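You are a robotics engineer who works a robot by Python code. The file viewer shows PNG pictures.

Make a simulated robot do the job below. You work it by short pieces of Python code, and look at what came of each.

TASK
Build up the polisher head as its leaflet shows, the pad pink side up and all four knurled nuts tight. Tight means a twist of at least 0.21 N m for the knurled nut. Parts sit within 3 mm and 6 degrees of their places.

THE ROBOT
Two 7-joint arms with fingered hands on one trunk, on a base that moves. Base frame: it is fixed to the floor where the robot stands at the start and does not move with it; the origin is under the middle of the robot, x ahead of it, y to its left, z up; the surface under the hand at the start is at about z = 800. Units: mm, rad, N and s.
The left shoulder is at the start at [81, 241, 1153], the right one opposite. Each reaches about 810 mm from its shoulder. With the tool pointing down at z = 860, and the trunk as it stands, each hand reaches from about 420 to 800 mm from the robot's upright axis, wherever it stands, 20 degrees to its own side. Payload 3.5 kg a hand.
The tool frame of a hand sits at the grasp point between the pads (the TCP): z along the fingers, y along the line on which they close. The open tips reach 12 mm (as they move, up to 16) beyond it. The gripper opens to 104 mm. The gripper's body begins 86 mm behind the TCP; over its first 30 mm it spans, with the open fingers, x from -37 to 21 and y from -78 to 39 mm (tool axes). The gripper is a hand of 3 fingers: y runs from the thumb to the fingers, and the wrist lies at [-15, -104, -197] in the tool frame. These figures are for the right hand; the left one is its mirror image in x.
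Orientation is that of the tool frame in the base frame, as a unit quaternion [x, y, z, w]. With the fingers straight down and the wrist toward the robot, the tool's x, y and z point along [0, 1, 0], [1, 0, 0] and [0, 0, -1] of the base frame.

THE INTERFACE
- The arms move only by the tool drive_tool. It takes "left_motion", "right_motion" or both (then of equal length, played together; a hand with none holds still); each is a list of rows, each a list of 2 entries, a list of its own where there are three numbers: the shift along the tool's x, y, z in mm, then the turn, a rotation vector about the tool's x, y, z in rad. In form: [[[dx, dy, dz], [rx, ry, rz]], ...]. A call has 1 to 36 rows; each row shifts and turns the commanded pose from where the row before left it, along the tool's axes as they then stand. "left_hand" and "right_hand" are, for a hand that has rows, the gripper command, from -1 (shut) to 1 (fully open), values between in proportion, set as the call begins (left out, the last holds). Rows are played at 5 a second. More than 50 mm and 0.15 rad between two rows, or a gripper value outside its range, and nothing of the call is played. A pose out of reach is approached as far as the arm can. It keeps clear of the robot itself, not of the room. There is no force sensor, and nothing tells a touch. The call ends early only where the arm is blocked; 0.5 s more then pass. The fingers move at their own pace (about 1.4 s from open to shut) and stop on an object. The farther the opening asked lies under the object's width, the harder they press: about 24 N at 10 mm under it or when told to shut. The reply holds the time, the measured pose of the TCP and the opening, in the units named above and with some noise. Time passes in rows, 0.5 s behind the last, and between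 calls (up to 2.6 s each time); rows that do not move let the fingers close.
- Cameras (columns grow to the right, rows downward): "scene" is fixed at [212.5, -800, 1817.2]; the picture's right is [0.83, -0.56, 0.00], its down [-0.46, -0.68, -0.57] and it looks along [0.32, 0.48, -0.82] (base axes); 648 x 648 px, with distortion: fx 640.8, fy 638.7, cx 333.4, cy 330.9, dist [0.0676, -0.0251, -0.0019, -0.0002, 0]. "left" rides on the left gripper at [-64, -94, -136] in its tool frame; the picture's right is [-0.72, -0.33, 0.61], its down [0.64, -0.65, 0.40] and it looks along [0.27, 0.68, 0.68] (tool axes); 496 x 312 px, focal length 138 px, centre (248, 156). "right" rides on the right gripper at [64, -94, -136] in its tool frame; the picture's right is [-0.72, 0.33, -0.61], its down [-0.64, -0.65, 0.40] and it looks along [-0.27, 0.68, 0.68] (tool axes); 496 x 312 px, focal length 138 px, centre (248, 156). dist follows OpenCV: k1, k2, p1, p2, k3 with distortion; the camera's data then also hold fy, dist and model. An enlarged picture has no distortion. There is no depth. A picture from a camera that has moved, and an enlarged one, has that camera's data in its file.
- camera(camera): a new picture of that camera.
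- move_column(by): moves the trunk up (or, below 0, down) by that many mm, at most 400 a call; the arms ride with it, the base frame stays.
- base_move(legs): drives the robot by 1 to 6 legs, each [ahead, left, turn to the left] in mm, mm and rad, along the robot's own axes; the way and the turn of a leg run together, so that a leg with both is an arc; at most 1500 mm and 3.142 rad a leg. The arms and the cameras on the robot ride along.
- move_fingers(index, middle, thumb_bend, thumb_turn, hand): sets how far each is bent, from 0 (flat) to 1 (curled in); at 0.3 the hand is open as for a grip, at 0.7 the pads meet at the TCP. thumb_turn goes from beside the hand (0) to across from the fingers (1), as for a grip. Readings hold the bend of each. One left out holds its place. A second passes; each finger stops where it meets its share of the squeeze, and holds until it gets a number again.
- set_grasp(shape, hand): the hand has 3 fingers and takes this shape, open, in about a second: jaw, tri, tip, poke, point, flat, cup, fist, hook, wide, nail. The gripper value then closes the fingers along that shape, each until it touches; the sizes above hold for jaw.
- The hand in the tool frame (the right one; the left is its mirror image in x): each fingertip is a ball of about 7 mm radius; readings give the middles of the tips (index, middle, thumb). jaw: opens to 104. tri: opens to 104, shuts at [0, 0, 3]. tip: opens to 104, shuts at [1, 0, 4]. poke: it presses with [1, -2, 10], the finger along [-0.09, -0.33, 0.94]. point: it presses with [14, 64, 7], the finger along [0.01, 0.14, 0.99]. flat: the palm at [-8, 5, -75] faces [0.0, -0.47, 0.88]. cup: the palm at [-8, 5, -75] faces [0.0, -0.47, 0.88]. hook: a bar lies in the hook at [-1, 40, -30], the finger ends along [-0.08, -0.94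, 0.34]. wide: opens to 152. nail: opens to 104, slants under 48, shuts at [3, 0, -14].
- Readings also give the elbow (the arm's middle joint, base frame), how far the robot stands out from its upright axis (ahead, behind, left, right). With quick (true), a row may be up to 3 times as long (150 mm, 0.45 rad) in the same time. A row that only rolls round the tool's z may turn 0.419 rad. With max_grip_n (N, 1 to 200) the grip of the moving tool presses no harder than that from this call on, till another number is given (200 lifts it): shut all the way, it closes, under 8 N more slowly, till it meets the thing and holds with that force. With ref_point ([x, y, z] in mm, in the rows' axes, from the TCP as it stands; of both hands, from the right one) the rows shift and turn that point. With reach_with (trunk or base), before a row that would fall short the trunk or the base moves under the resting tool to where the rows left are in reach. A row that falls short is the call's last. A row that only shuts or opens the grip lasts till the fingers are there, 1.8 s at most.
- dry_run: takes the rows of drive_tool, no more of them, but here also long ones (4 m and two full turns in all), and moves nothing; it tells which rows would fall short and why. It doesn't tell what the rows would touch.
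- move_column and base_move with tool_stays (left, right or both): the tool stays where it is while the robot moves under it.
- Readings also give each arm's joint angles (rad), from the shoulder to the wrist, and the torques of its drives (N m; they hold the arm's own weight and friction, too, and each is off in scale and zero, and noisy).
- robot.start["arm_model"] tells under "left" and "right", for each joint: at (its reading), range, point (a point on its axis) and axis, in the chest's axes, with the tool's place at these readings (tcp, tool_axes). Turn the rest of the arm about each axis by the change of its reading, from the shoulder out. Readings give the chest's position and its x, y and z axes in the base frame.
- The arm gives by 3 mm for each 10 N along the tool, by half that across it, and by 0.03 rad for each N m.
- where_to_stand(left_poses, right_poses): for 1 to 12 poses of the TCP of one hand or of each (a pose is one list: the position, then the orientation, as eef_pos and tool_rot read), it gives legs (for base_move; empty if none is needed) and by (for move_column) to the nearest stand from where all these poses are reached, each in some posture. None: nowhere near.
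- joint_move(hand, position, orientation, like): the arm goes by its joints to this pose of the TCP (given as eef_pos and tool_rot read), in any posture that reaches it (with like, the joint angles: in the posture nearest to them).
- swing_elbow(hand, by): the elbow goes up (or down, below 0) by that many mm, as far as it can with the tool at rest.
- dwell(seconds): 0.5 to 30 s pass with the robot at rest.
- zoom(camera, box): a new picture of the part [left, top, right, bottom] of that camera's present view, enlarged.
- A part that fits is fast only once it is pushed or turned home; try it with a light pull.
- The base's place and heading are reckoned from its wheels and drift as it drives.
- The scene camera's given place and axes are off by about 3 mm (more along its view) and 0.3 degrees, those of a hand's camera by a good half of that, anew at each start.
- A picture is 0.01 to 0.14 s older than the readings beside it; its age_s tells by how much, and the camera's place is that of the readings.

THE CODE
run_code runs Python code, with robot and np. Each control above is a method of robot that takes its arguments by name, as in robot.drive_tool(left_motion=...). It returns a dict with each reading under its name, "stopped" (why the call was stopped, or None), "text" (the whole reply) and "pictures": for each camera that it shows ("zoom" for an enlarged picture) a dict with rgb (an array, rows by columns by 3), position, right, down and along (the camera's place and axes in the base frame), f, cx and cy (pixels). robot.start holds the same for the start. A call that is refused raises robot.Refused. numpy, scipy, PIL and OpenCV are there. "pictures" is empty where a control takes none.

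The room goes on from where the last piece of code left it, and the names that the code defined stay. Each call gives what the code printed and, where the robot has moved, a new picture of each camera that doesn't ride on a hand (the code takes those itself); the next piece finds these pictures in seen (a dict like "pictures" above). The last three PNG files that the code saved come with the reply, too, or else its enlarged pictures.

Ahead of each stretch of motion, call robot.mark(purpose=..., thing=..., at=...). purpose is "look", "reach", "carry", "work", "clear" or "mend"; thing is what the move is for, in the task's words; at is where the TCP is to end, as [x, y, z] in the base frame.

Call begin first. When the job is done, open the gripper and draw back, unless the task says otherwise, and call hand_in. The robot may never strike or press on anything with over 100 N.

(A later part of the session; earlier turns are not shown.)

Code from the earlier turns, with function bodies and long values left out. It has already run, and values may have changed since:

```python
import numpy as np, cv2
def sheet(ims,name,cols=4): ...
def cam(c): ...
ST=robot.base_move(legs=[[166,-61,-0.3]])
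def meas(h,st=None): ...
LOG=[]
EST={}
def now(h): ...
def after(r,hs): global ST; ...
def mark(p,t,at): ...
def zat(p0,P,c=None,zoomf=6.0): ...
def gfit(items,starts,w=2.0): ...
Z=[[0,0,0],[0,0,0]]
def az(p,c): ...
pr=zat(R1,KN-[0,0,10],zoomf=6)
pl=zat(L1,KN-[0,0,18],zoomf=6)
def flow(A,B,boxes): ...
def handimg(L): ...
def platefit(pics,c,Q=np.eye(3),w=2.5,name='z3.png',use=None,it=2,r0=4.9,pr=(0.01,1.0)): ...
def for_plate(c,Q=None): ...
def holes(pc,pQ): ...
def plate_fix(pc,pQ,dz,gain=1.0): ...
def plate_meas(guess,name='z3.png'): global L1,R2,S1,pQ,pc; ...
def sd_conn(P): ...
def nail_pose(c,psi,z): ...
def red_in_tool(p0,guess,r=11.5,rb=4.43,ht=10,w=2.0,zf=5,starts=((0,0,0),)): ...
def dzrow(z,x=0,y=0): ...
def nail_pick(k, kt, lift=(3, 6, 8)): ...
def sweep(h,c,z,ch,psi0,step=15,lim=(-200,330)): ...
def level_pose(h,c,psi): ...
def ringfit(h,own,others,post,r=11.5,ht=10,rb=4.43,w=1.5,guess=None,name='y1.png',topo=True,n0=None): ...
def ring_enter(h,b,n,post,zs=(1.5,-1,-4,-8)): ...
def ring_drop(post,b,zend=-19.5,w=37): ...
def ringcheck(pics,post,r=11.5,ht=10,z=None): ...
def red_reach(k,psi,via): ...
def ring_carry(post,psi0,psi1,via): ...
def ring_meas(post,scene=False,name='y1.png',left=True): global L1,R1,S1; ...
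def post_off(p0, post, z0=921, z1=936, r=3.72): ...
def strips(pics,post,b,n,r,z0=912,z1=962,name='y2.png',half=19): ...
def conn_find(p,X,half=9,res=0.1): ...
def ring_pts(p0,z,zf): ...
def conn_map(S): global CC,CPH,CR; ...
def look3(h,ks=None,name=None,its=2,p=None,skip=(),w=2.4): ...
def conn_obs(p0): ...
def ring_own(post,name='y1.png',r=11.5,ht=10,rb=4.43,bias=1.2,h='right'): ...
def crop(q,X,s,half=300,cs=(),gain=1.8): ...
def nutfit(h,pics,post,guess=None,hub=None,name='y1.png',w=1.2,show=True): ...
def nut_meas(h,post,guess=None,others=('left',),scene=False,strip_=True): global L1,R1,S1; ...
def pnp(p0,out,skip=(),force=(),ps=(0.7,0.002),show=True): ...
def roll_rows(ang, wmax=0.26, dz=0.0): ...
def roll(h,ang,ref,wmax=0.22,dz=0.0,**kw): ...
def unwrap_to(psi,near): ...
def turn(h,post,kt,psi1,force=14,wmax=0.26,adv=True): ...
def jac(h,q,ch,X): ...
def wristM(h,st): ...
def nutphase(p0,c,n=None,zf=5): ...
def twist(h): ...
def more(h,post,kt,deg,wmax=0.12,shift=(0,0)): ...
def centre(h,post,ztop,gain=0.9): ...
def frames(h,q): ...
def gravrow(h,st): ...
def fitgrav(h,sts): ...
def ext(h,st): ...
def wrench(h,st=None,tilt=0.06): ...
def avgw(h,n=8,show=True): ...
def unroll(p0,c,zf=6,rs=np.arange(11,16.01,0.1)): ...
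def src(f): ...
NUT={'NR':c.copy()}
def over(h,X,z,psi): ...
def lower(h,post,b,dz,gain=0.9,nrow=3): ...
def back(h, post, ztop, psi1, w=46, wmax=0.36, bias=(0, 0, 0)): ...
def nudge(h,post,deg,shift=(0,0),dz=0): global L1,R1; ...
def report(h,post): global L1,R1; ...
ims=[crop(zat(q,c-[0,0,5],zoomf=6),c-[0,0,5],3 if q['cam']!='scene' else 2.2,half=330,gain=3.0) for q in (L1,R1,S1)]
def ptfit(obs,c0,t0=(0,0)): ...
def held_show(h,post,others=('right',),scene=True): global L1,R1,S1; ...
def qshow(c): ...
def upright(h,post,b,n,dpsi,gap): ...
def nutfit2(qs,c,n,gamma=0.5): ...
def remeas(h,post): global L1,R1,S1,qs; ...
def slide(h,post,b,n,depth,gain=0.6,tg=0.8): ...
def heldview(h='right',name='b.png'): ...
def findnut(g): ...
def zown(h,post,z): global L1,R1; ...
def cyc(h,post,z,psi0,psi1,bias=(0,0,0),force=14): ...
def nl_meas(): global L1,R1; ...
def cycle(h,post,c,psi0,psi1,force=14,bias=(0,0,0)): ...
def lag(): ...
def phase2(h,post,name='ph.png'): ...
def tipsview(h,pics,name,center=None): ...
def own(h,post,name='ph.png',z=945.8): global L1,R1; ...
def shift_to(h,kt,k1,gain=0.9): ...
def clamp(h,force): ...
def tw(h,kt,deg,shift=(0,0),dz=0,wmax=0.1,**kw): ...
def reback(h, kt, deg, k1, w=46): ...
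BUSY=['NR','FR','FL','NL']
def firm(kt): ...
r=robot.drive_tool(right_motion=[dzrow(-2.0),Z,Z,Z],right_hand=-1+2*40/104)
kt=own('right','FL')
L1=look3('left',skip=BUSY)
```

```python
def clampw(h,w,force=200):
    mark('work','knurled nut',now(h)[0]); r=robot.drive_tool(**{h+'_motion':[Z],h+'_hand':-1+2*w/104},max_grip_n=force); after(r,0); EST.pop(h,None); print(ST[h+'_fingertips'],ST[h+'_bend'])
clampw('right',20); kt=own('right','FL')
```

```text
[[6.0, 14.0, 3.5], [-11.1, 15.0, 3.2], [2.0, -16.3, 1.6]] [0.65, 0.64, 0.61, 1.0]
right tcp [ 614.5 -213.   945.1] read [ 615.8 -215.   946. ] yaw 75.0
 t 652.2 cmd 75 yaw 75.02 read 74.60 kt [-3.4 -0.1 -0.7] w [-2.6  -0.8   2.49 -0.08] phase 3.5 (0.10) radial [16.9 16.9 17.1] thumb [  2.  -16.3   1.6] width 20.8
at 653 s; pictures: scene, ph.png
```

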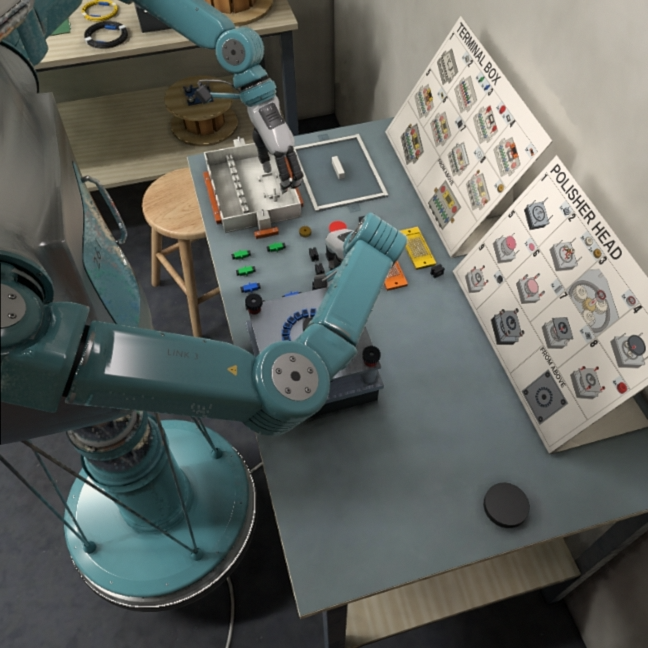

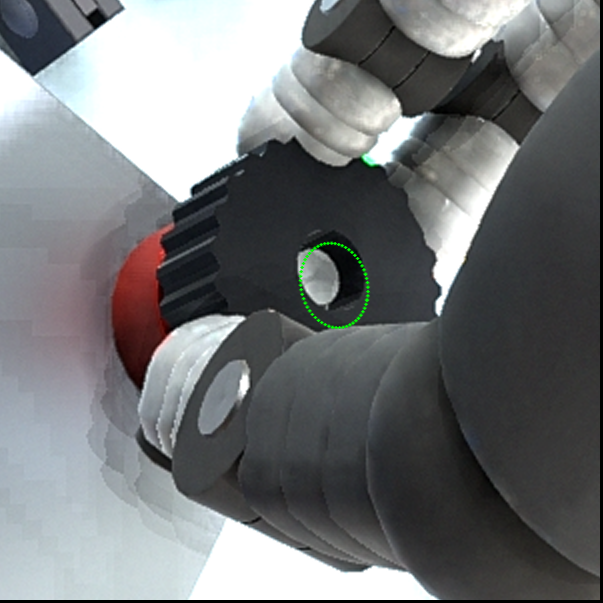

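```python
def own2(h,post,**kw):
    # as own, but the nut is searched over a wider range
    global nutfit2
    old=nutfit2
    def wide(qs,c,n,gamma=0.5):
        q=dict(qs[0]); q['rgb']=np.clip(255*(q['rgb']/255.)**gamma,0,255).astype(np.uint8); items=[(q,4.28,0,None)]*3+[(q,14.2,0,None),(q,14.2,-11,(az(q,c),60))]
        c1,n1,e=gfit(items,[(c+[dx,dy,0],(0,0)) for dx in (-3,-1.5,0,1.5,3) for dy in (-3,-1.5,0,1.5,3)],w=1.0); return old(qs,c1,np.array([0,0,1.]))
    nutfit2=wide
    try: return own(h,post,**kw)
    finally: nutfit2=old
kt=own2('right','FL',name='a.png')
tw('right',kt,14,shift=(float(np.clip(kt[0]+1.2,-1.5,1.5)),0),dz=1.5); kt=own2('right','FL'); print(ST['right_fingertips'])
```

```text
right tcp [ 614.5 -213.   945. ] read [ 615.8 -215.   946. ] yaw 75.0
 t 652.2 cmd 75 yaw 75.01 read 74.60 kt [-2.3  1.1 -0.8] w [-2.6  -0.8   2.49 -0.08] phase -2.4 (0.13) radial [15.3 16.4 18. ] thumb [  2.  -16.3   1.6] width 20.8
right tcp [ 615.  -212.9  943.3] read [ 616.7 -215.7  943.2] yaw 61.3
 t 653.7 cmd 61 yaw 61.34 read 60.70 kt [-1.8  1.6 -2.5] w [-2.26 -0.12  2.72 -0.05] phase 1.9 (0.20) radial [18.2 18.9 20.3] thumb [  0.  -18.6   2.5] width 18.7
[[5.9, 18.2, 4.3], [-12.1, 17.5, 4.4], [0.0, -18.6, 2.5]]
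at 655 s; pictures: scene, a.png, ph.png
```

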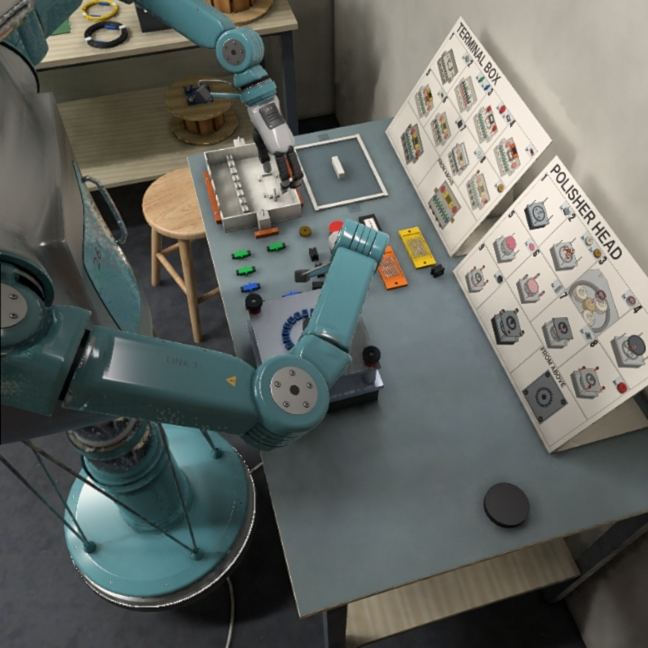

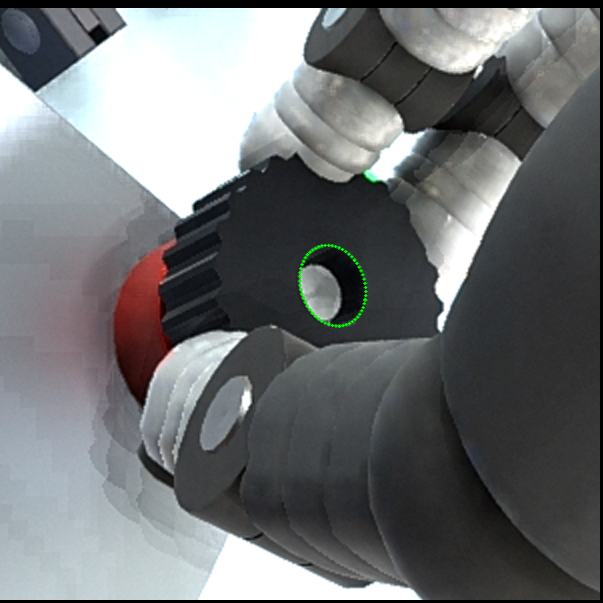

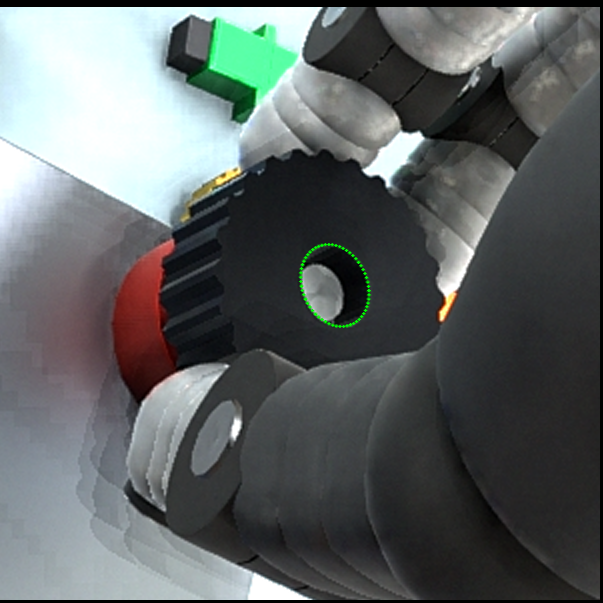

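```python
for i in range(4):
    r=robot.dwell(seconds=0.5); after(r,0); print(ST['clock'],ST['right_gripper_width'],ST['right_fingertips'],ST['right_bend'],meas('right')[0],wrench('right')[0][[0,1,2,5]].round(2))
EST.clear(); kt=own2('right','FL')
```

```text
655.4 18.5 [[5.9, 18.2, 4.3], [-12.1, 17.5, 4.4], [0.9, -18.5, 3.4]] [0.62, 0.62, 0.63, 1.0] [ 616.7 -215.9  943.4] [-1.41 -0.99  2.47 -0.05]
656.0 18.5 [[5.9, 18.2, 4.3], [-12.1, 17.5, 4.4], [0.9, -18.5, 3.4]] [0.62, 0.62, 0.63, 1.0] [ 616.8 -216.   943.4] [-1.32 -0.11  3.36 -0.09]
656.5 18.5 [[5.9, 18.2, 4.3], [-12.1, 17.5, 4.4], [0.9, -18.5, 3.4]] [0.62, 0.62, 0.63, 1.0] [ 616.8 -216.   943.3] [-0.98 -0.79  2.37 -0.05]
657.1 18.5 [[5.9, 18.2, 4.3], [-12.1, 17.5, 4.4], [0.9, -18.5, 3.4]] [0.62, 0.62, 0.63, 1.0] [ 616.8 -216.   943.4] [-1.33  0.03  3.37 -0.07]
right tcp [ 614.9 -212.8  943.6] read [ 616.8 -216.   943.4] yaw 61.4
 t 657.1 cmd 61 yaw 61.39 read 60.93 kt [-1.8  1.1 -2.2] w [-1.33  0.03  3.37 -0.07] phase 3.3 (0.17) radial [18.7 19.3 19.8] thumb [  0.9 -18.5   3.4] width 18.5
at 657 s; pictures: scene, ph.png
```

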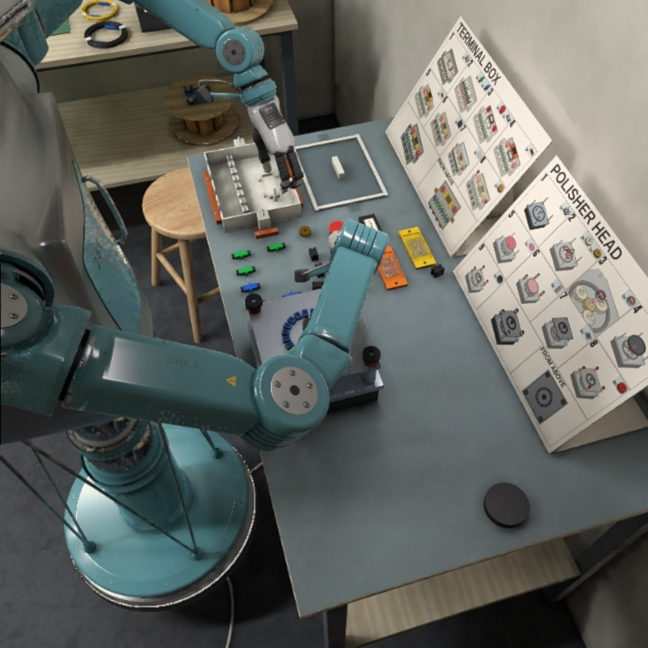

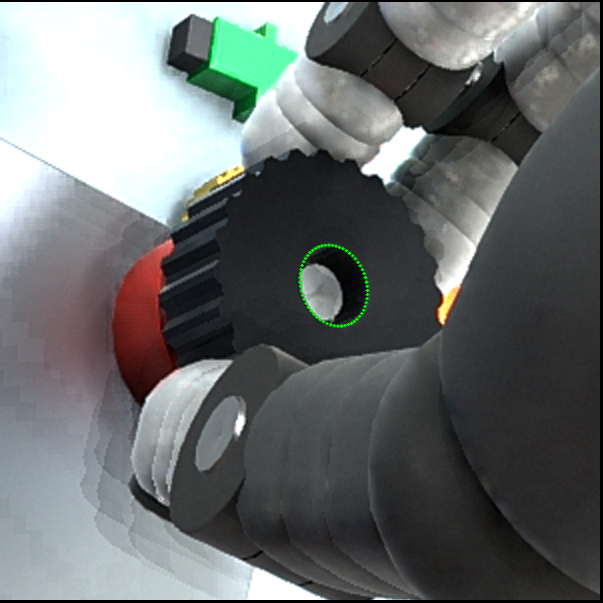

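```python
import inspect
tw('right',kt,14)
kt=own2('right','FL')
print(ST['right_fingertips'],ST['right_gripper_width'],ST['right_bend'])
```

```text
right tcp [ 614.8 -212.6  942.2] read [ 615.7 -214.5  942.7] yaw 47.4
 t 659.1 cmd 47 yaw 47.37 read 46.82 kt [-1.7  1.2 -3.6] w [ 1.8  -1.44  1.39  0.04] phase -7.5 (0.18) radial [18.4 17.9 20.5] thumb [ -0.3 -19.3   4.2] width 18.3
[[6.4, 17.7, 2.5], [-11.1, 16.4, 4.2], [-0.3, -19.3, 4.2]] 18.3 [0.61, 0.62, 0.63, 1.0]
at 661 s; pictures: scene, ph.png
```

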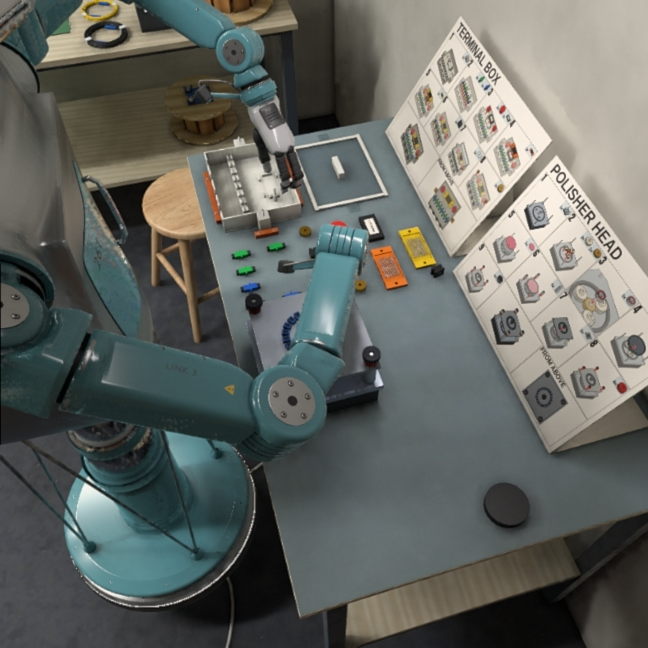

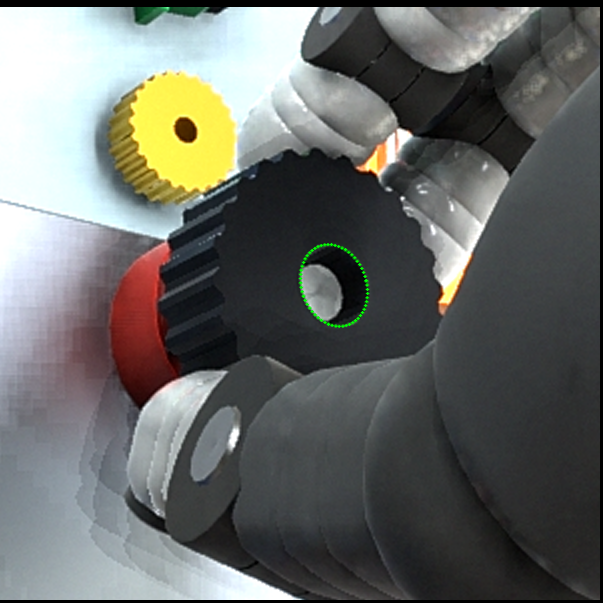

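```python
tw('right',kt,14)
kt=own2('right','FL')
print(ST['right_fingertips'],ST['right_gripper_width'],ST['right_bend'])
```

```text
right tcp [ 615.8 -211.9  941.4] read [ 617.3 -214.8  942. ] yaw 33.4
 t 662.7 cmd 33 yaw 33.35 read 32.87 kt [-1.4  0.6 -4.4] w [-2.38  0.27  2.43 -0.11] phase 0.6 (0.23) radial [17.9 18.5 20.6] thumb [  1.2 -19.8   4.1] width 18.1
[[5.4, 17.2, 4.4], [-11.1, 16.4, 4.2], [1.2, -19.8, 4.1]] 18.1 [0.62, 0.62, 0.63, 1.0]
at 663 s; pictures: scene, ph.png
```

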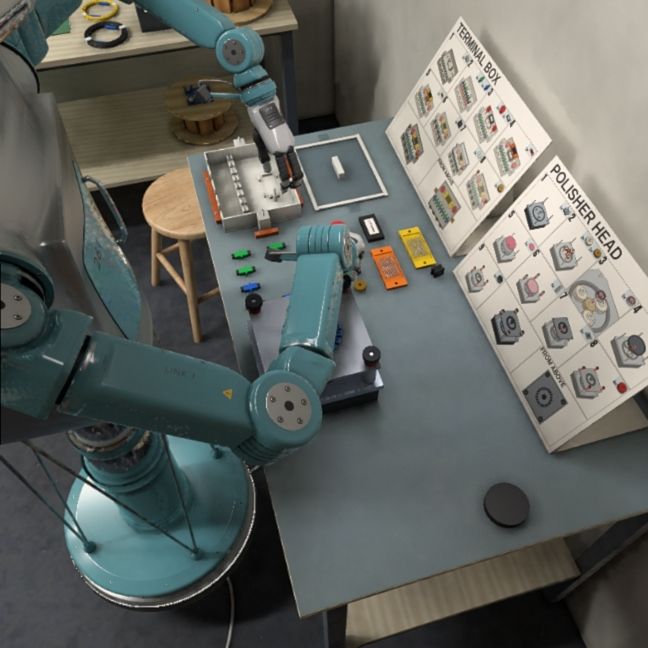

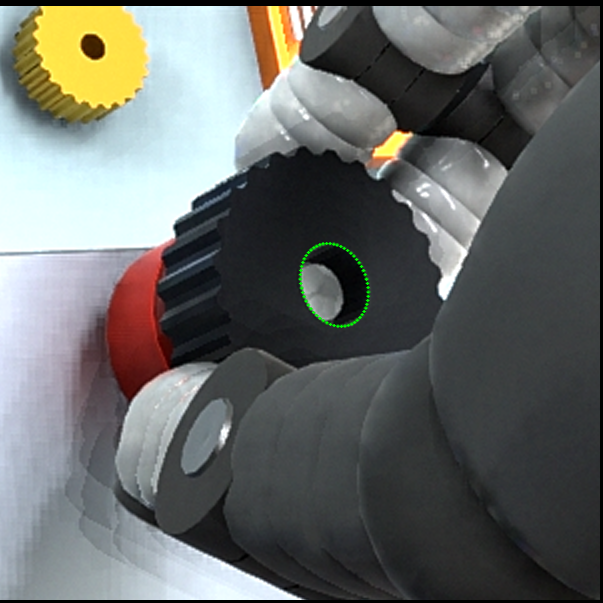

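```python
m=avgw('right',6); print(ST['right_joint angles'])
```

```text
mean [17.12  0.23  6.95  0.23 -0.31  0.33 -0.04] sd [0.5  0.27 0.11 0.21 0.1  0.09 0.04]
T each [-0.04, -0.11, -0.03, -0.06, -0.04, -0.11]
w [-2.1  -0.12  2.13  0.    0.   -0.06] e [-0.02  1.34 -0.43 -1.22 -0.33 -0.4  -0.15]
[1.044, 0.361, -1.333, 1.597, 0.815, -0.976, 0.347]
at 667 s; pictures: scene
```

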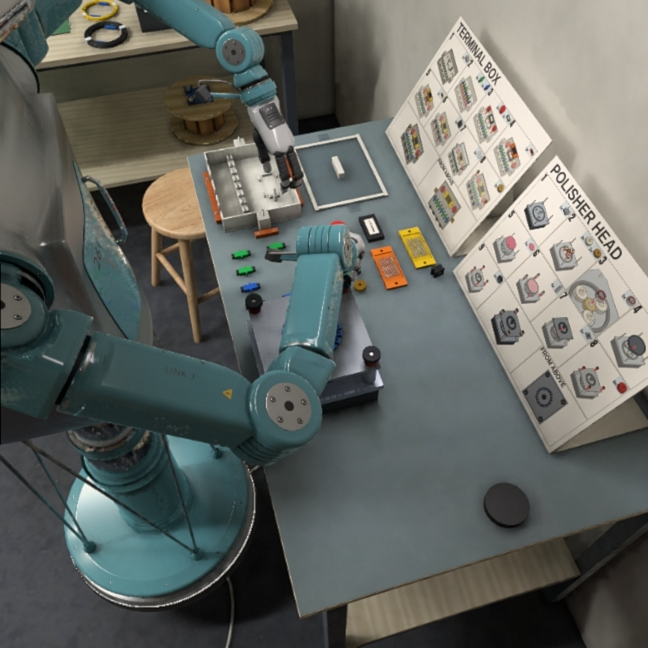

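```python
for i in range(2):
    tw('right',kt,10)
    kt=own2('right','FL',name='ph%d.png'%i)
    print(ST['right_fingertips'],ST['right_gripper_width'],ST['right_bend'])
    if not firm(kt): break
```

```text
right tcp [ 616.2 -211.8  942.3] read [ 617.6 -214.7  942.5] yaw 23.2
 t 668.1 cmd 23 yaw 23.19 read 22.84 kt [-1.6  0.8 -3.5] w [-1.93 -0.35  1.4  -0.07] phase -5.7 (0.21) radial [17.9 18.3 20.8] thumb [  1.2 -19.8   4.1] width 17.9
[[5.4, 17.2, 4.4], [-11.1, 16.4, 4.2], [1.2, -19.8, 4.1]] 17.9 [0.62, 0.62, 0.63, 1.0]
right tcp [ 617.4 -212.1  942.1] read [ 618.8 -215.4  941.9] yaw 13.1
 t 670.0 cmd 13 yaw 13.09 read 12.59 kt [-0.9 -0.2 -3.7] w [-0.58  0.61  2.   -0.09] phase 5.9 (0.23) radial [18.5 19.5 19.8] thumb [  1.2 -19.8   4.1] width 17.7
[[5.4, 17.2, 4.4], [-11.1, 16.4, 4.2], [1.2, -19.8, 4.1]] 17.7 [0.62, 0.62, 0.63, 1.0]
at 670 s; pictures: scene, ph0.png, ph1.png
```

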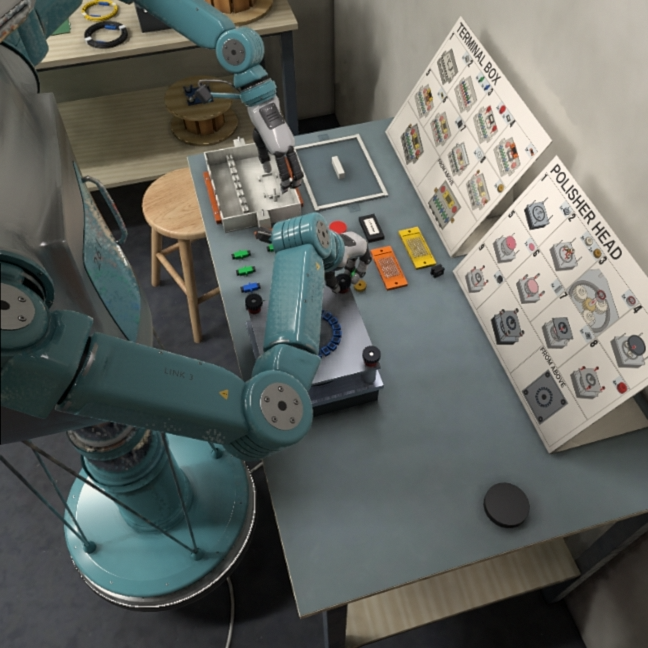

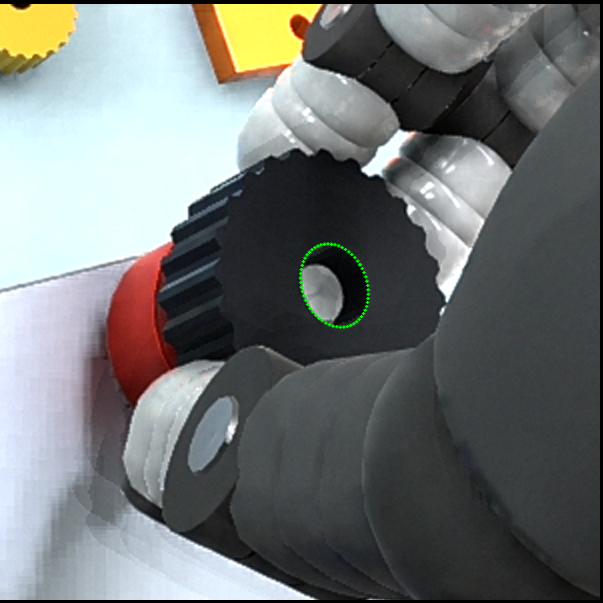

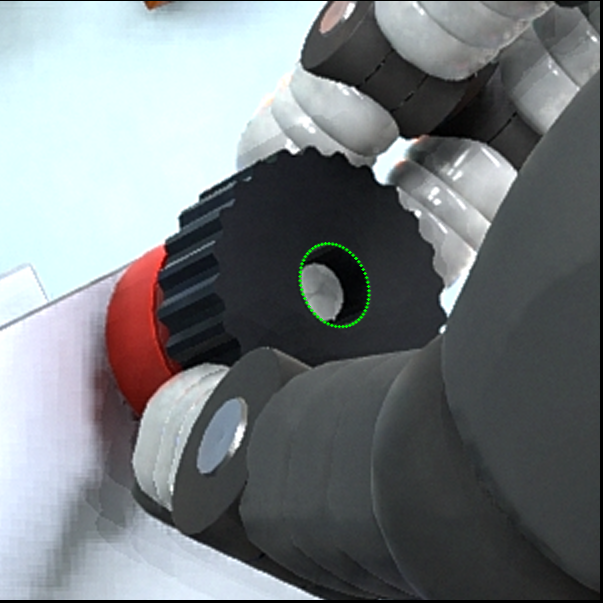

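```python
clampw('right',16.7)
kt=own2('right','FL')
```

```text
[[5.7, 14.8, 3.4], [-11.7, 14.2, 3.1], [0.9, -14.6, 2.9]] [0.66, 0.65, 0.63, 1.0]
right tcp [ 616.  -211.8  942.1] read [ 617.1 -213.7  941.6] yaw 13.2
 t 671.2 cmd 13 yaw 13.22 read 12.66 kt [-1.6  1.3 -3.7] w [-4.01  4.15  2.42 -0.07] phase 2.9 (0.17) radial [15.3 16.4 16.1] thumb [  0.9 -14.6   2.9] width 18.5
at 671 s; pictures: scene, ph.png
```

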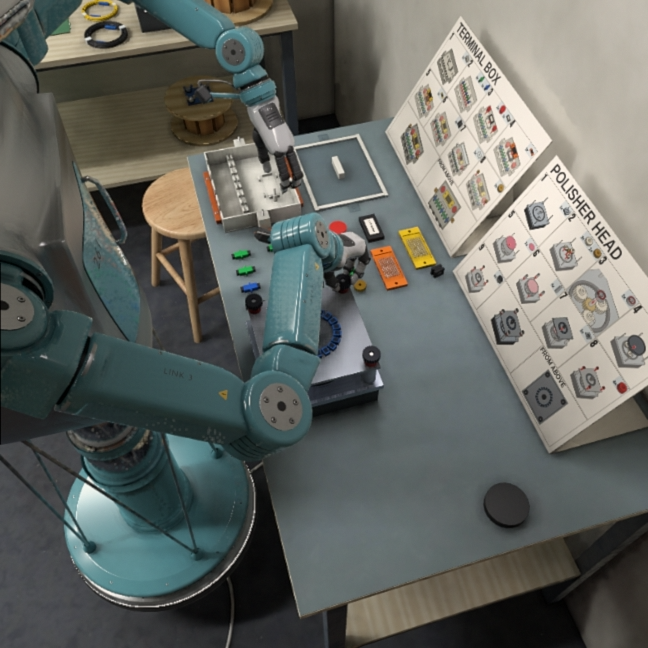

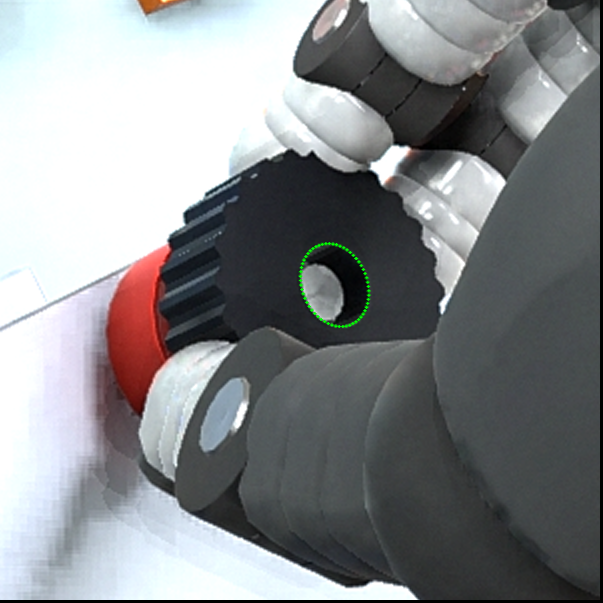

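```python
for i in range(2):
    tw('right',kt,10)
    kt=own2('right','FL',name='ph%d.png'%i)
    print(ST['right_fingertips'],ST['right_gripper_width'],ST['right_bend'])
    if ST['right_gripper_width']<16 or wrench('right')[0][2]>8: break
```

```text
right tcp [ 616.7 -214.1  941.6] read [ 617.4 -217.5  941.4] yaw 3.1
 t 672.6 cmd 3 yaw 3.12 read 2.59 kt [ 0.8  1.  -4.2] w [1.06 1.9  2.48 0.02] phase -5.8 (0.21) radial [16.5 19.8 17.8] thumb [ -0.6 -16.7   3.1] width 18.2
[[6.1, 16.6, 4.4], [-11.3, 16.6, 2.9], [-0.6, -16.7, 3.1]] 18.2 [0.63, 0.64, 0.63, 1.0]
right tcp [ 616.7 -213.   941.7] read [ 616.7 -214.7  941.4] yaw -7.0
 t 673.8 cmd -7 yaw -6.99 read -7.54 kt [ 0.1  1.  -4.1] w [3.03 2.79 2.92 0.07] phase -6.8 (0.18) radial [16.  17.5 17.7] thumb [ -1.7 -16.6   2.5] width 18.7
[[6.1, 15.8, 2.4], [-10.9, 14.6, 3.2], [-1.7, -16.6, 2.5]] 18.7 [0.64, 0.64, 0.63, 1.0]
at 674 s; pictures: scene, ph0.png, ph1.png
```

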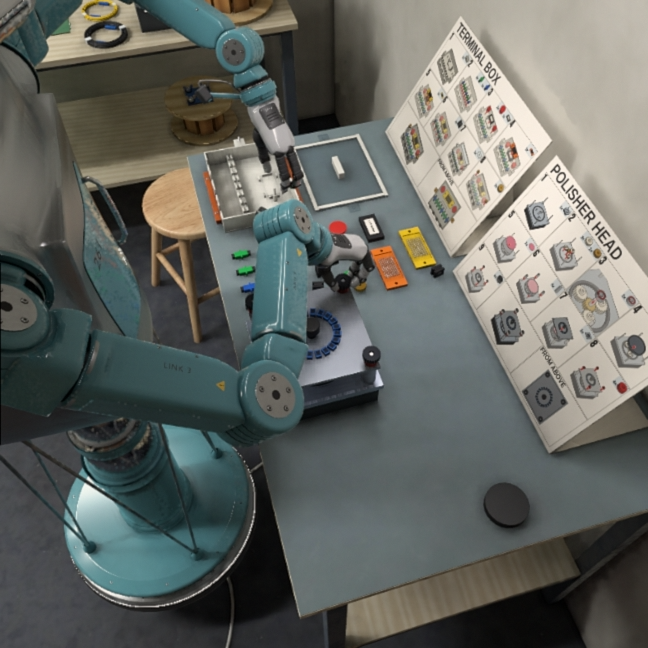

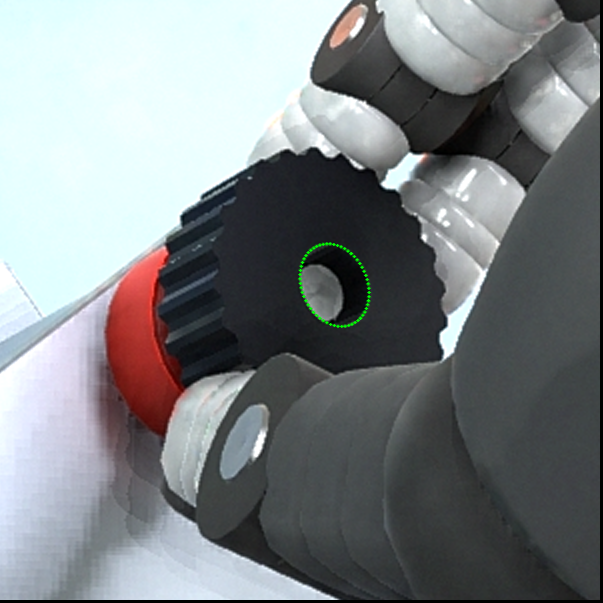

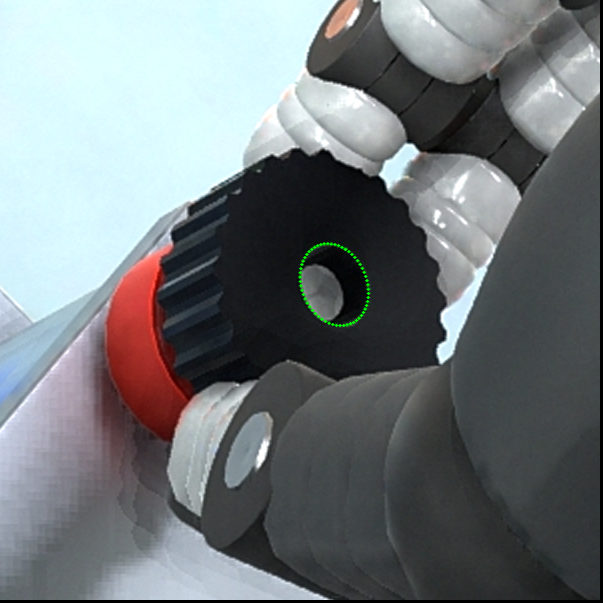

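```python
tw('right',kt,10)
kt=own2('right','FL')
print(ST['right_fingertips'],ST['right_gripper_width'],ST['right_bend'])
```

```text
right tcp [ 617.4 -212.7  942.6] read [ 618.4 -215.6  942.8] yaw -16.9
 t 675.0 cmd -17 yaw -16.93 read -17.41 kt [-0.4  0.4 -3.2] w [3.11 2.1  4.33 0.04] phase 1.4 (0.20) radial [17.1 19.  17.4] thumb [ -3.4 -16.8   3.8] width 15.2
[[7.1, 15.7, 4.2], [-10.6, 16.4, 4.0], [-3.4, -16.8, 3.8]] 15.2 [0.63, 0.63, 0.65, 1.0]
at 676 s; pictures: scene, ph.png
```

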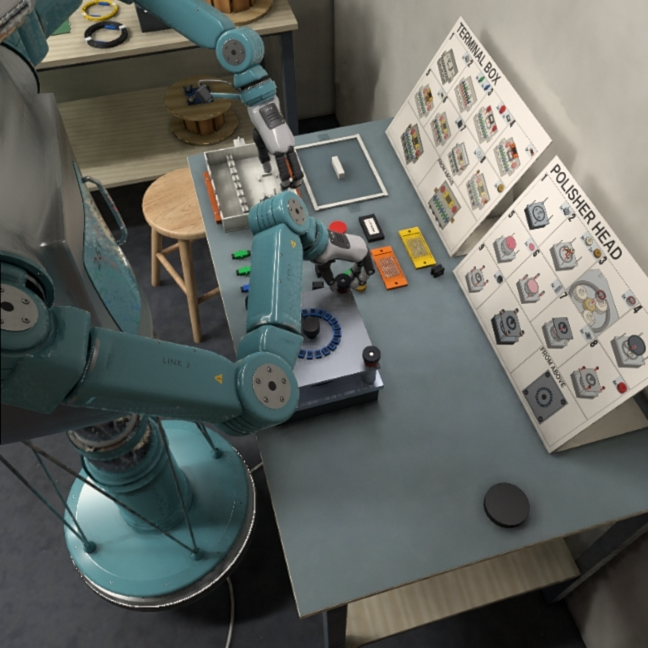

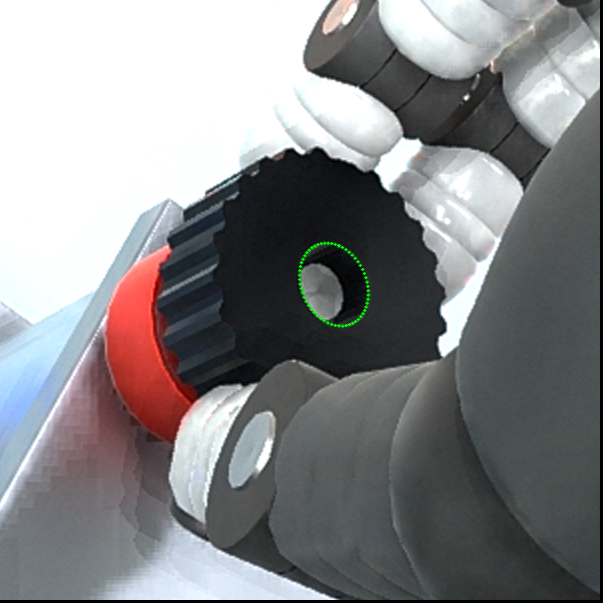

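```python
clampw('right',13.4)
kt=own2('right','FL',name='ph0.png')
```

```text
[[5.9, 15.1, 4.6], [-11.6, 14.9, 3.9], [-1.4, -16.9, 3.4]] [0.64, 0.64, 0.65, 1.0]
right tcp [ 617.4 -212.8  941.5] read [ 617.4 -216.1  941.9] yaw -16.9
 t 676.7 cmd -17 yaw -16.92 read -17.41 kt [-0.2  0.2 -4.3] w [3.71 2.39 3.14 0.05] phase -1.2 (0.21) radial [16.1 18.6 17.1] thumb [ -1.4 -16.9   3.4] width 14.6
at 677 s; pictures: scene, ph0.png
```

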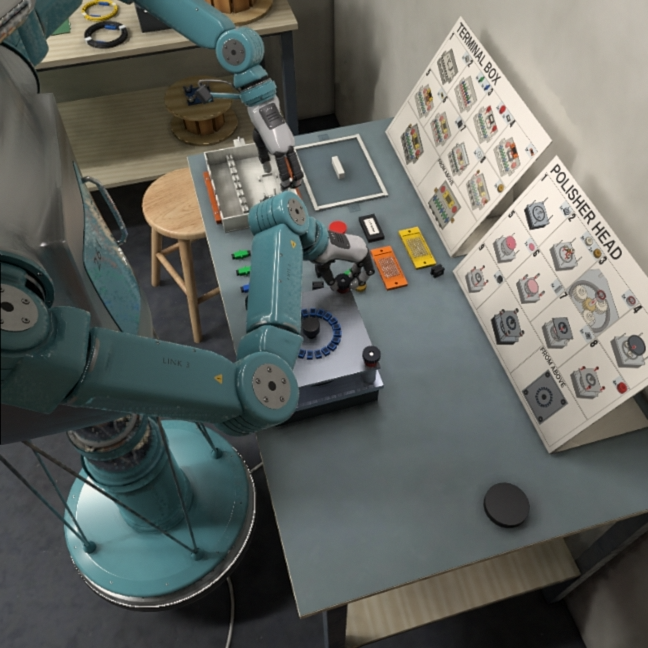

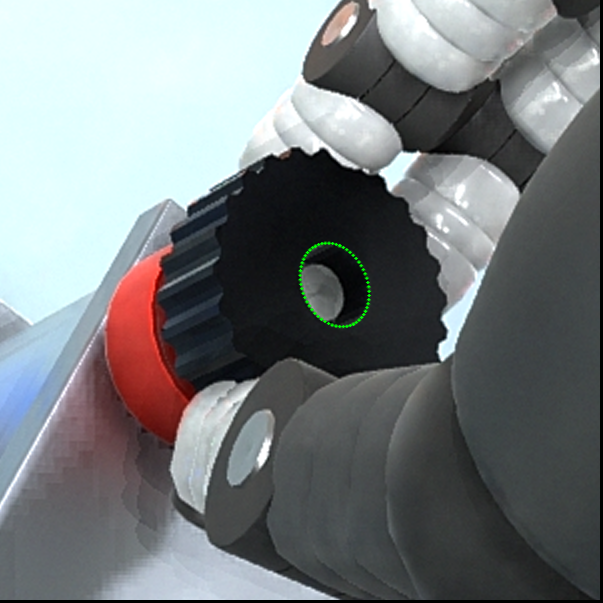

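```python
for i in range(2):
    tw('right',kt,10)
    kt=own2('right','FL',name='ph%d.png'%i)
    print(ST['right_fingertips'],ST['right_gripper_width'],ST['right_bend'],ST['right_joint angles'])
    if ST['right_gripper_width']<12.5 or wrench('right')[0][2]>9: break
```

```text
right tcp [ 617.6 -212.1  942.5] read [ 616.8 -215.2  942.4] yaw -26.6
 t 678.2 cmd -27 yaw -26.61 read -27.07 kt [-0.8  0.6 -3.3] w [3.91 1.32 3.9  0.04] phase -7.2 (0.14) radial [15.1 16.8 17.7] thumb [ -2.4 -17.    3.5] width 14.2
[[5.9, 14.2, 4.6], [-11.1, 13.9, 3.6], [-2.4, -17.0, 3.5]] 14.2 [0.64, 0.65, 0.65, 1.0] [0.899, 0.098, -1.246, 1.576, 0.18, -1.646, 1.368]
right tcp [ 617.7 -212.8  944.7] read [ 617.2 -215.6  943.9] yaw -36.5
 t 679.4 cmd -37 yaw -36.52 read -37.02 kt [-0.3  0.1 -1.1] w [ 2.83 -0.67  6.78  0.09] phase -1.1 (0.16) radial [16.2 18.8 18.9] thumb [ -5.1 -18.2   2.8] width 14.4
[[5.7, 15.1, 4.3], [-11.5, 15.2, 4.2], [-5.1, -18.2, 2.8]] 14.4 [0.64, 0.64, 0.65, 1.0] [0.885, 0.033, -1.218, 1.518, 0.126, -1.747, 1.482]
at 681 s; pictures: scene, ph0.png, ph1.png
```

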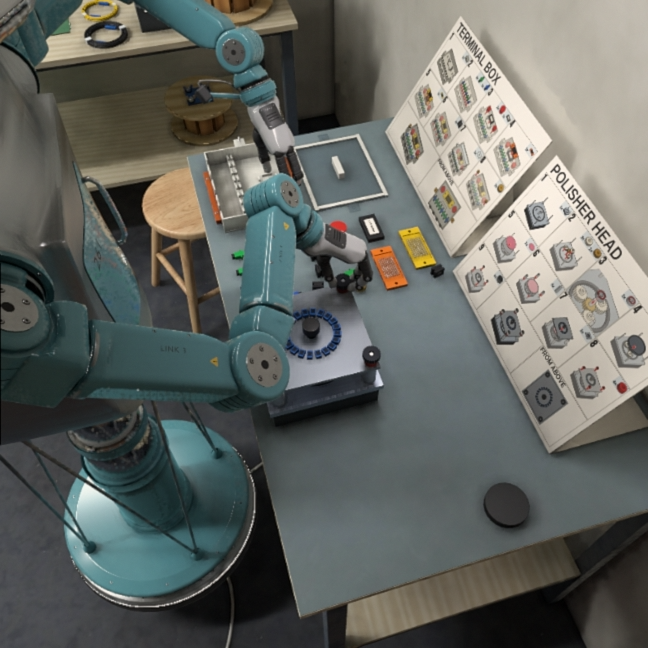

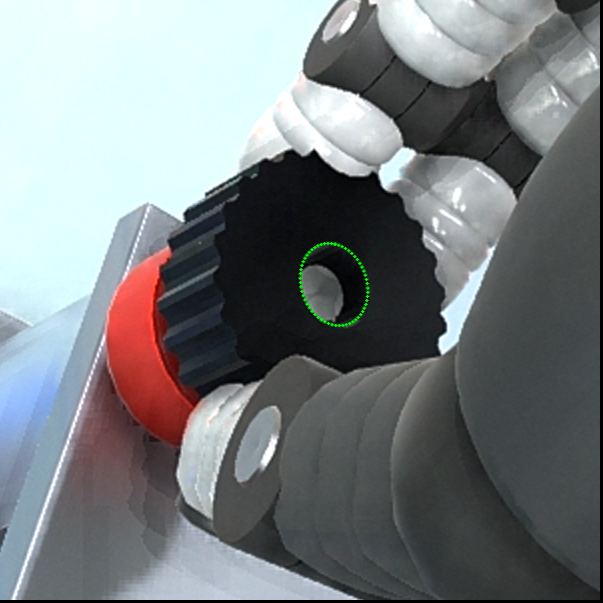

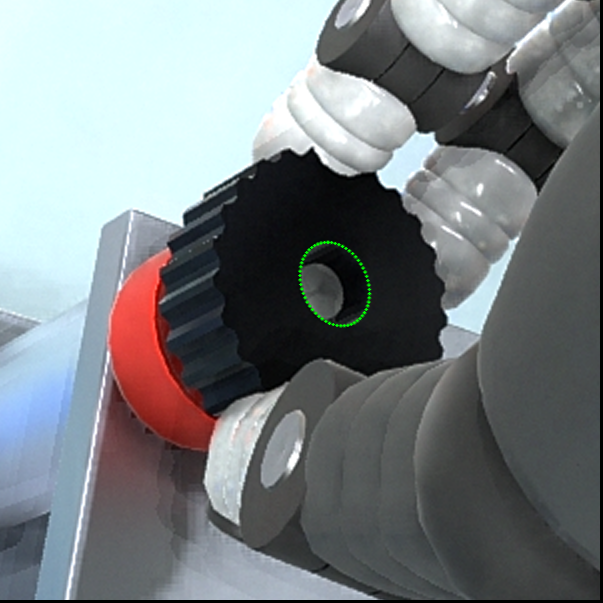

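```python
m1=avgw('right',4)
clampw('right',44)
m2=avgw('right',4)
kt=own2('right','FL')
dT=m1['right_joint torques']-m2['right_joint torques']; print(dT.round(2))
```

```text
mean [11.61 -3.26  3.2   1.    0.5   0.6   0.18] sd [0.38 0.13 0.2  0.14 0.09 0.14 0.03]
T each [0.03, 0.06, 0.05, 0.02]
w [ 2.85 -0.68  7.31 -0.    0.    0.04] e [-3.04 -0.22 -1.78 -0.88  0.92  0.46  0.07]
[[5.9, 28.6, 3.5], [-11.3, 28.7, 4.5], [0.2, -30.3, 3.6]] [0.53, 0.53, 0.54, 1.0]
mean [16.09 -3.12  5.34  1.83 -0.4   0.1   0.1 ] sd [0.13 0.11 0.09 0.08 0.01 0.02 0.01]
T each [-0.0, -0.0, -0.03, -0.01]
w [-0.14 -0.01 -0.59  0.    0.   -0.01] e [ 0.73  0.03  0.13  0.11 -0.02  0.01 -0.01]
right tcp [ 617.2 -210.9  941.8] read [ 618.4 -213.6  940.8] yaw -36.6
 t 689.9 cmd -37 yaw -36.55 read -37.02 kt [-1.4  1.6 -4. ] w [-0.33 -0.15 -0.82 -0.01] phase -1.2 (0.21) radial [28.  28.9 31.9] thumb [  0.2 -30.3   3.6] width 40.5
[-4.48 -0.14 -2.14 -0.83  0.9   0.49  0.08]
at 690 s; pictures: scene, ph.png
```

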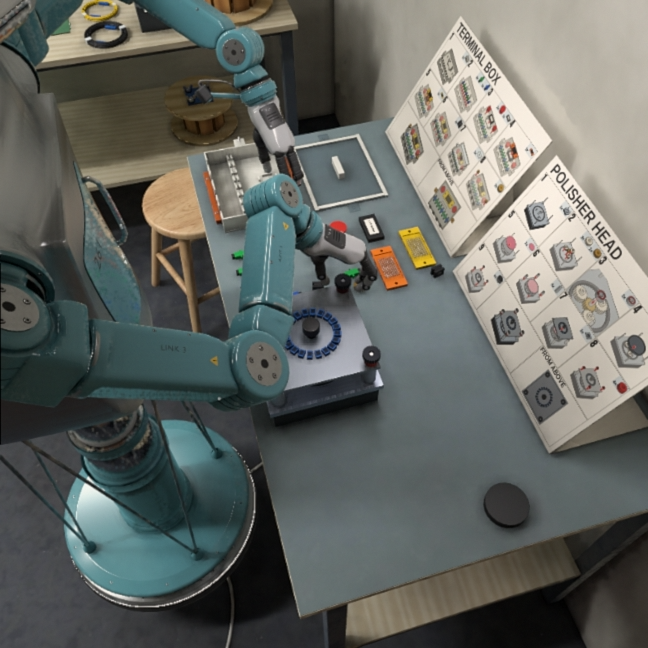

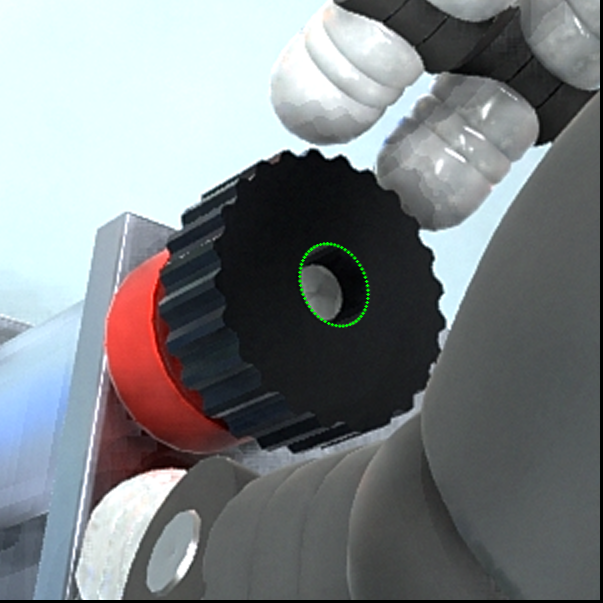

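```python
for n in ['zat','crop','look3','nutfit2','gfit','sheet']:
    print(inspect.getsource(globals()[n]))
pr=look3('right',skip=BUSY); pl=look3('left',skip=BUSY)
print(pr['position'],pl['position'])
ims=[]; QQ={}
for post in ['FL','FR','NL','NR']:
    for nm,p in (('r',pr),('l',pl)):
        try:
            q=zat(p,NUT[post]-[0,0,3],zoomf=6); QQ[post,nm]=q; ims.append(crop(q,NUT[post]-[0,0,3],3.0)); d=NUT[post]-q['position']; print(post,nm,np.linalg.norm(d).round(),np.degrees(np.arcsin(-d[2]/np.linalg.norm(d))).round())
        except Exception as e: print(post,nm,'x',e)
sheet(ims,'a.png',4)
```

```text
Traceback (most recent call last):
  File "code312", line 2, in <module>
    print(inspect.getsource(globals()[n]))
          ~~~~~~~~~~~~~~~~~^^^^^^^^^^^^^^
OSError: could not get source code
at 690 s; pictures: none, as the robot has not moved
```

```python
pr=look3('right',skip=BUSY); pl=look3('left',skip=BUSY)
print(pr['position'],pl['position'])
ims=[]; QQ={}
for post in ['FL','FR','NL','NR']:
    for nm,p in (('r',pr),('l',pl)):
        try:
            q=zat(p,NUT[post]-[0,0,3],zoomf=6); QQ[post,nm]=q; ims.append(crop(q,NUT[post]-[0,0,3],3.0)); d=NUT[post]-q['position']; print(post,nm,np.linalg.norm(d).round(),np.degrees(np.arcsin(-d[2]/np.linalg.norm(d))).round())
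        except Exception as e: print(post,nm,'x',e)
sheet(ims,'a.png',4)
```

```text
right tcp [ 617.2 -210.9  941.8] read [ 618.4 -213.6  940.8] yaw -36.6
left tcp [637.7  36.9 984. ] read [636.7  36.4 984.5] yaw -85.4
[ 579.25484038 -105.58736395 1076.76033217] [ 566.80389744  127.80222395 1120.43293037]
FL r 175.0 48.0
FL l 388.0 27.0
FR r 293.0 27.0
FR l 525.0 19.0
NL r 185.0 45.0
NL l 358.0 29.0
NR r 299.0 26.0
NR l 503.0 20.0
at 690 s; pictures: none, as the robot has not moved
```

View a.png

```text
The path a.png is not an absolute path, it should start with `/`. Maybe you meant /a.png?
```

```python
import os
print(os.getcwd(), os.path.exists('a.png'))
sheet([crop(QQ[k],NUT[k[0]]-[0,0,3],3.0) for k in [('FL','r'),('NL','r'),('FR','r'),('NR','r'),('FL','l'),('NL','l')]],'b.png',3)
```

```text
/workdir/runs/start0 True
at 690 s; pictures: b.png
```

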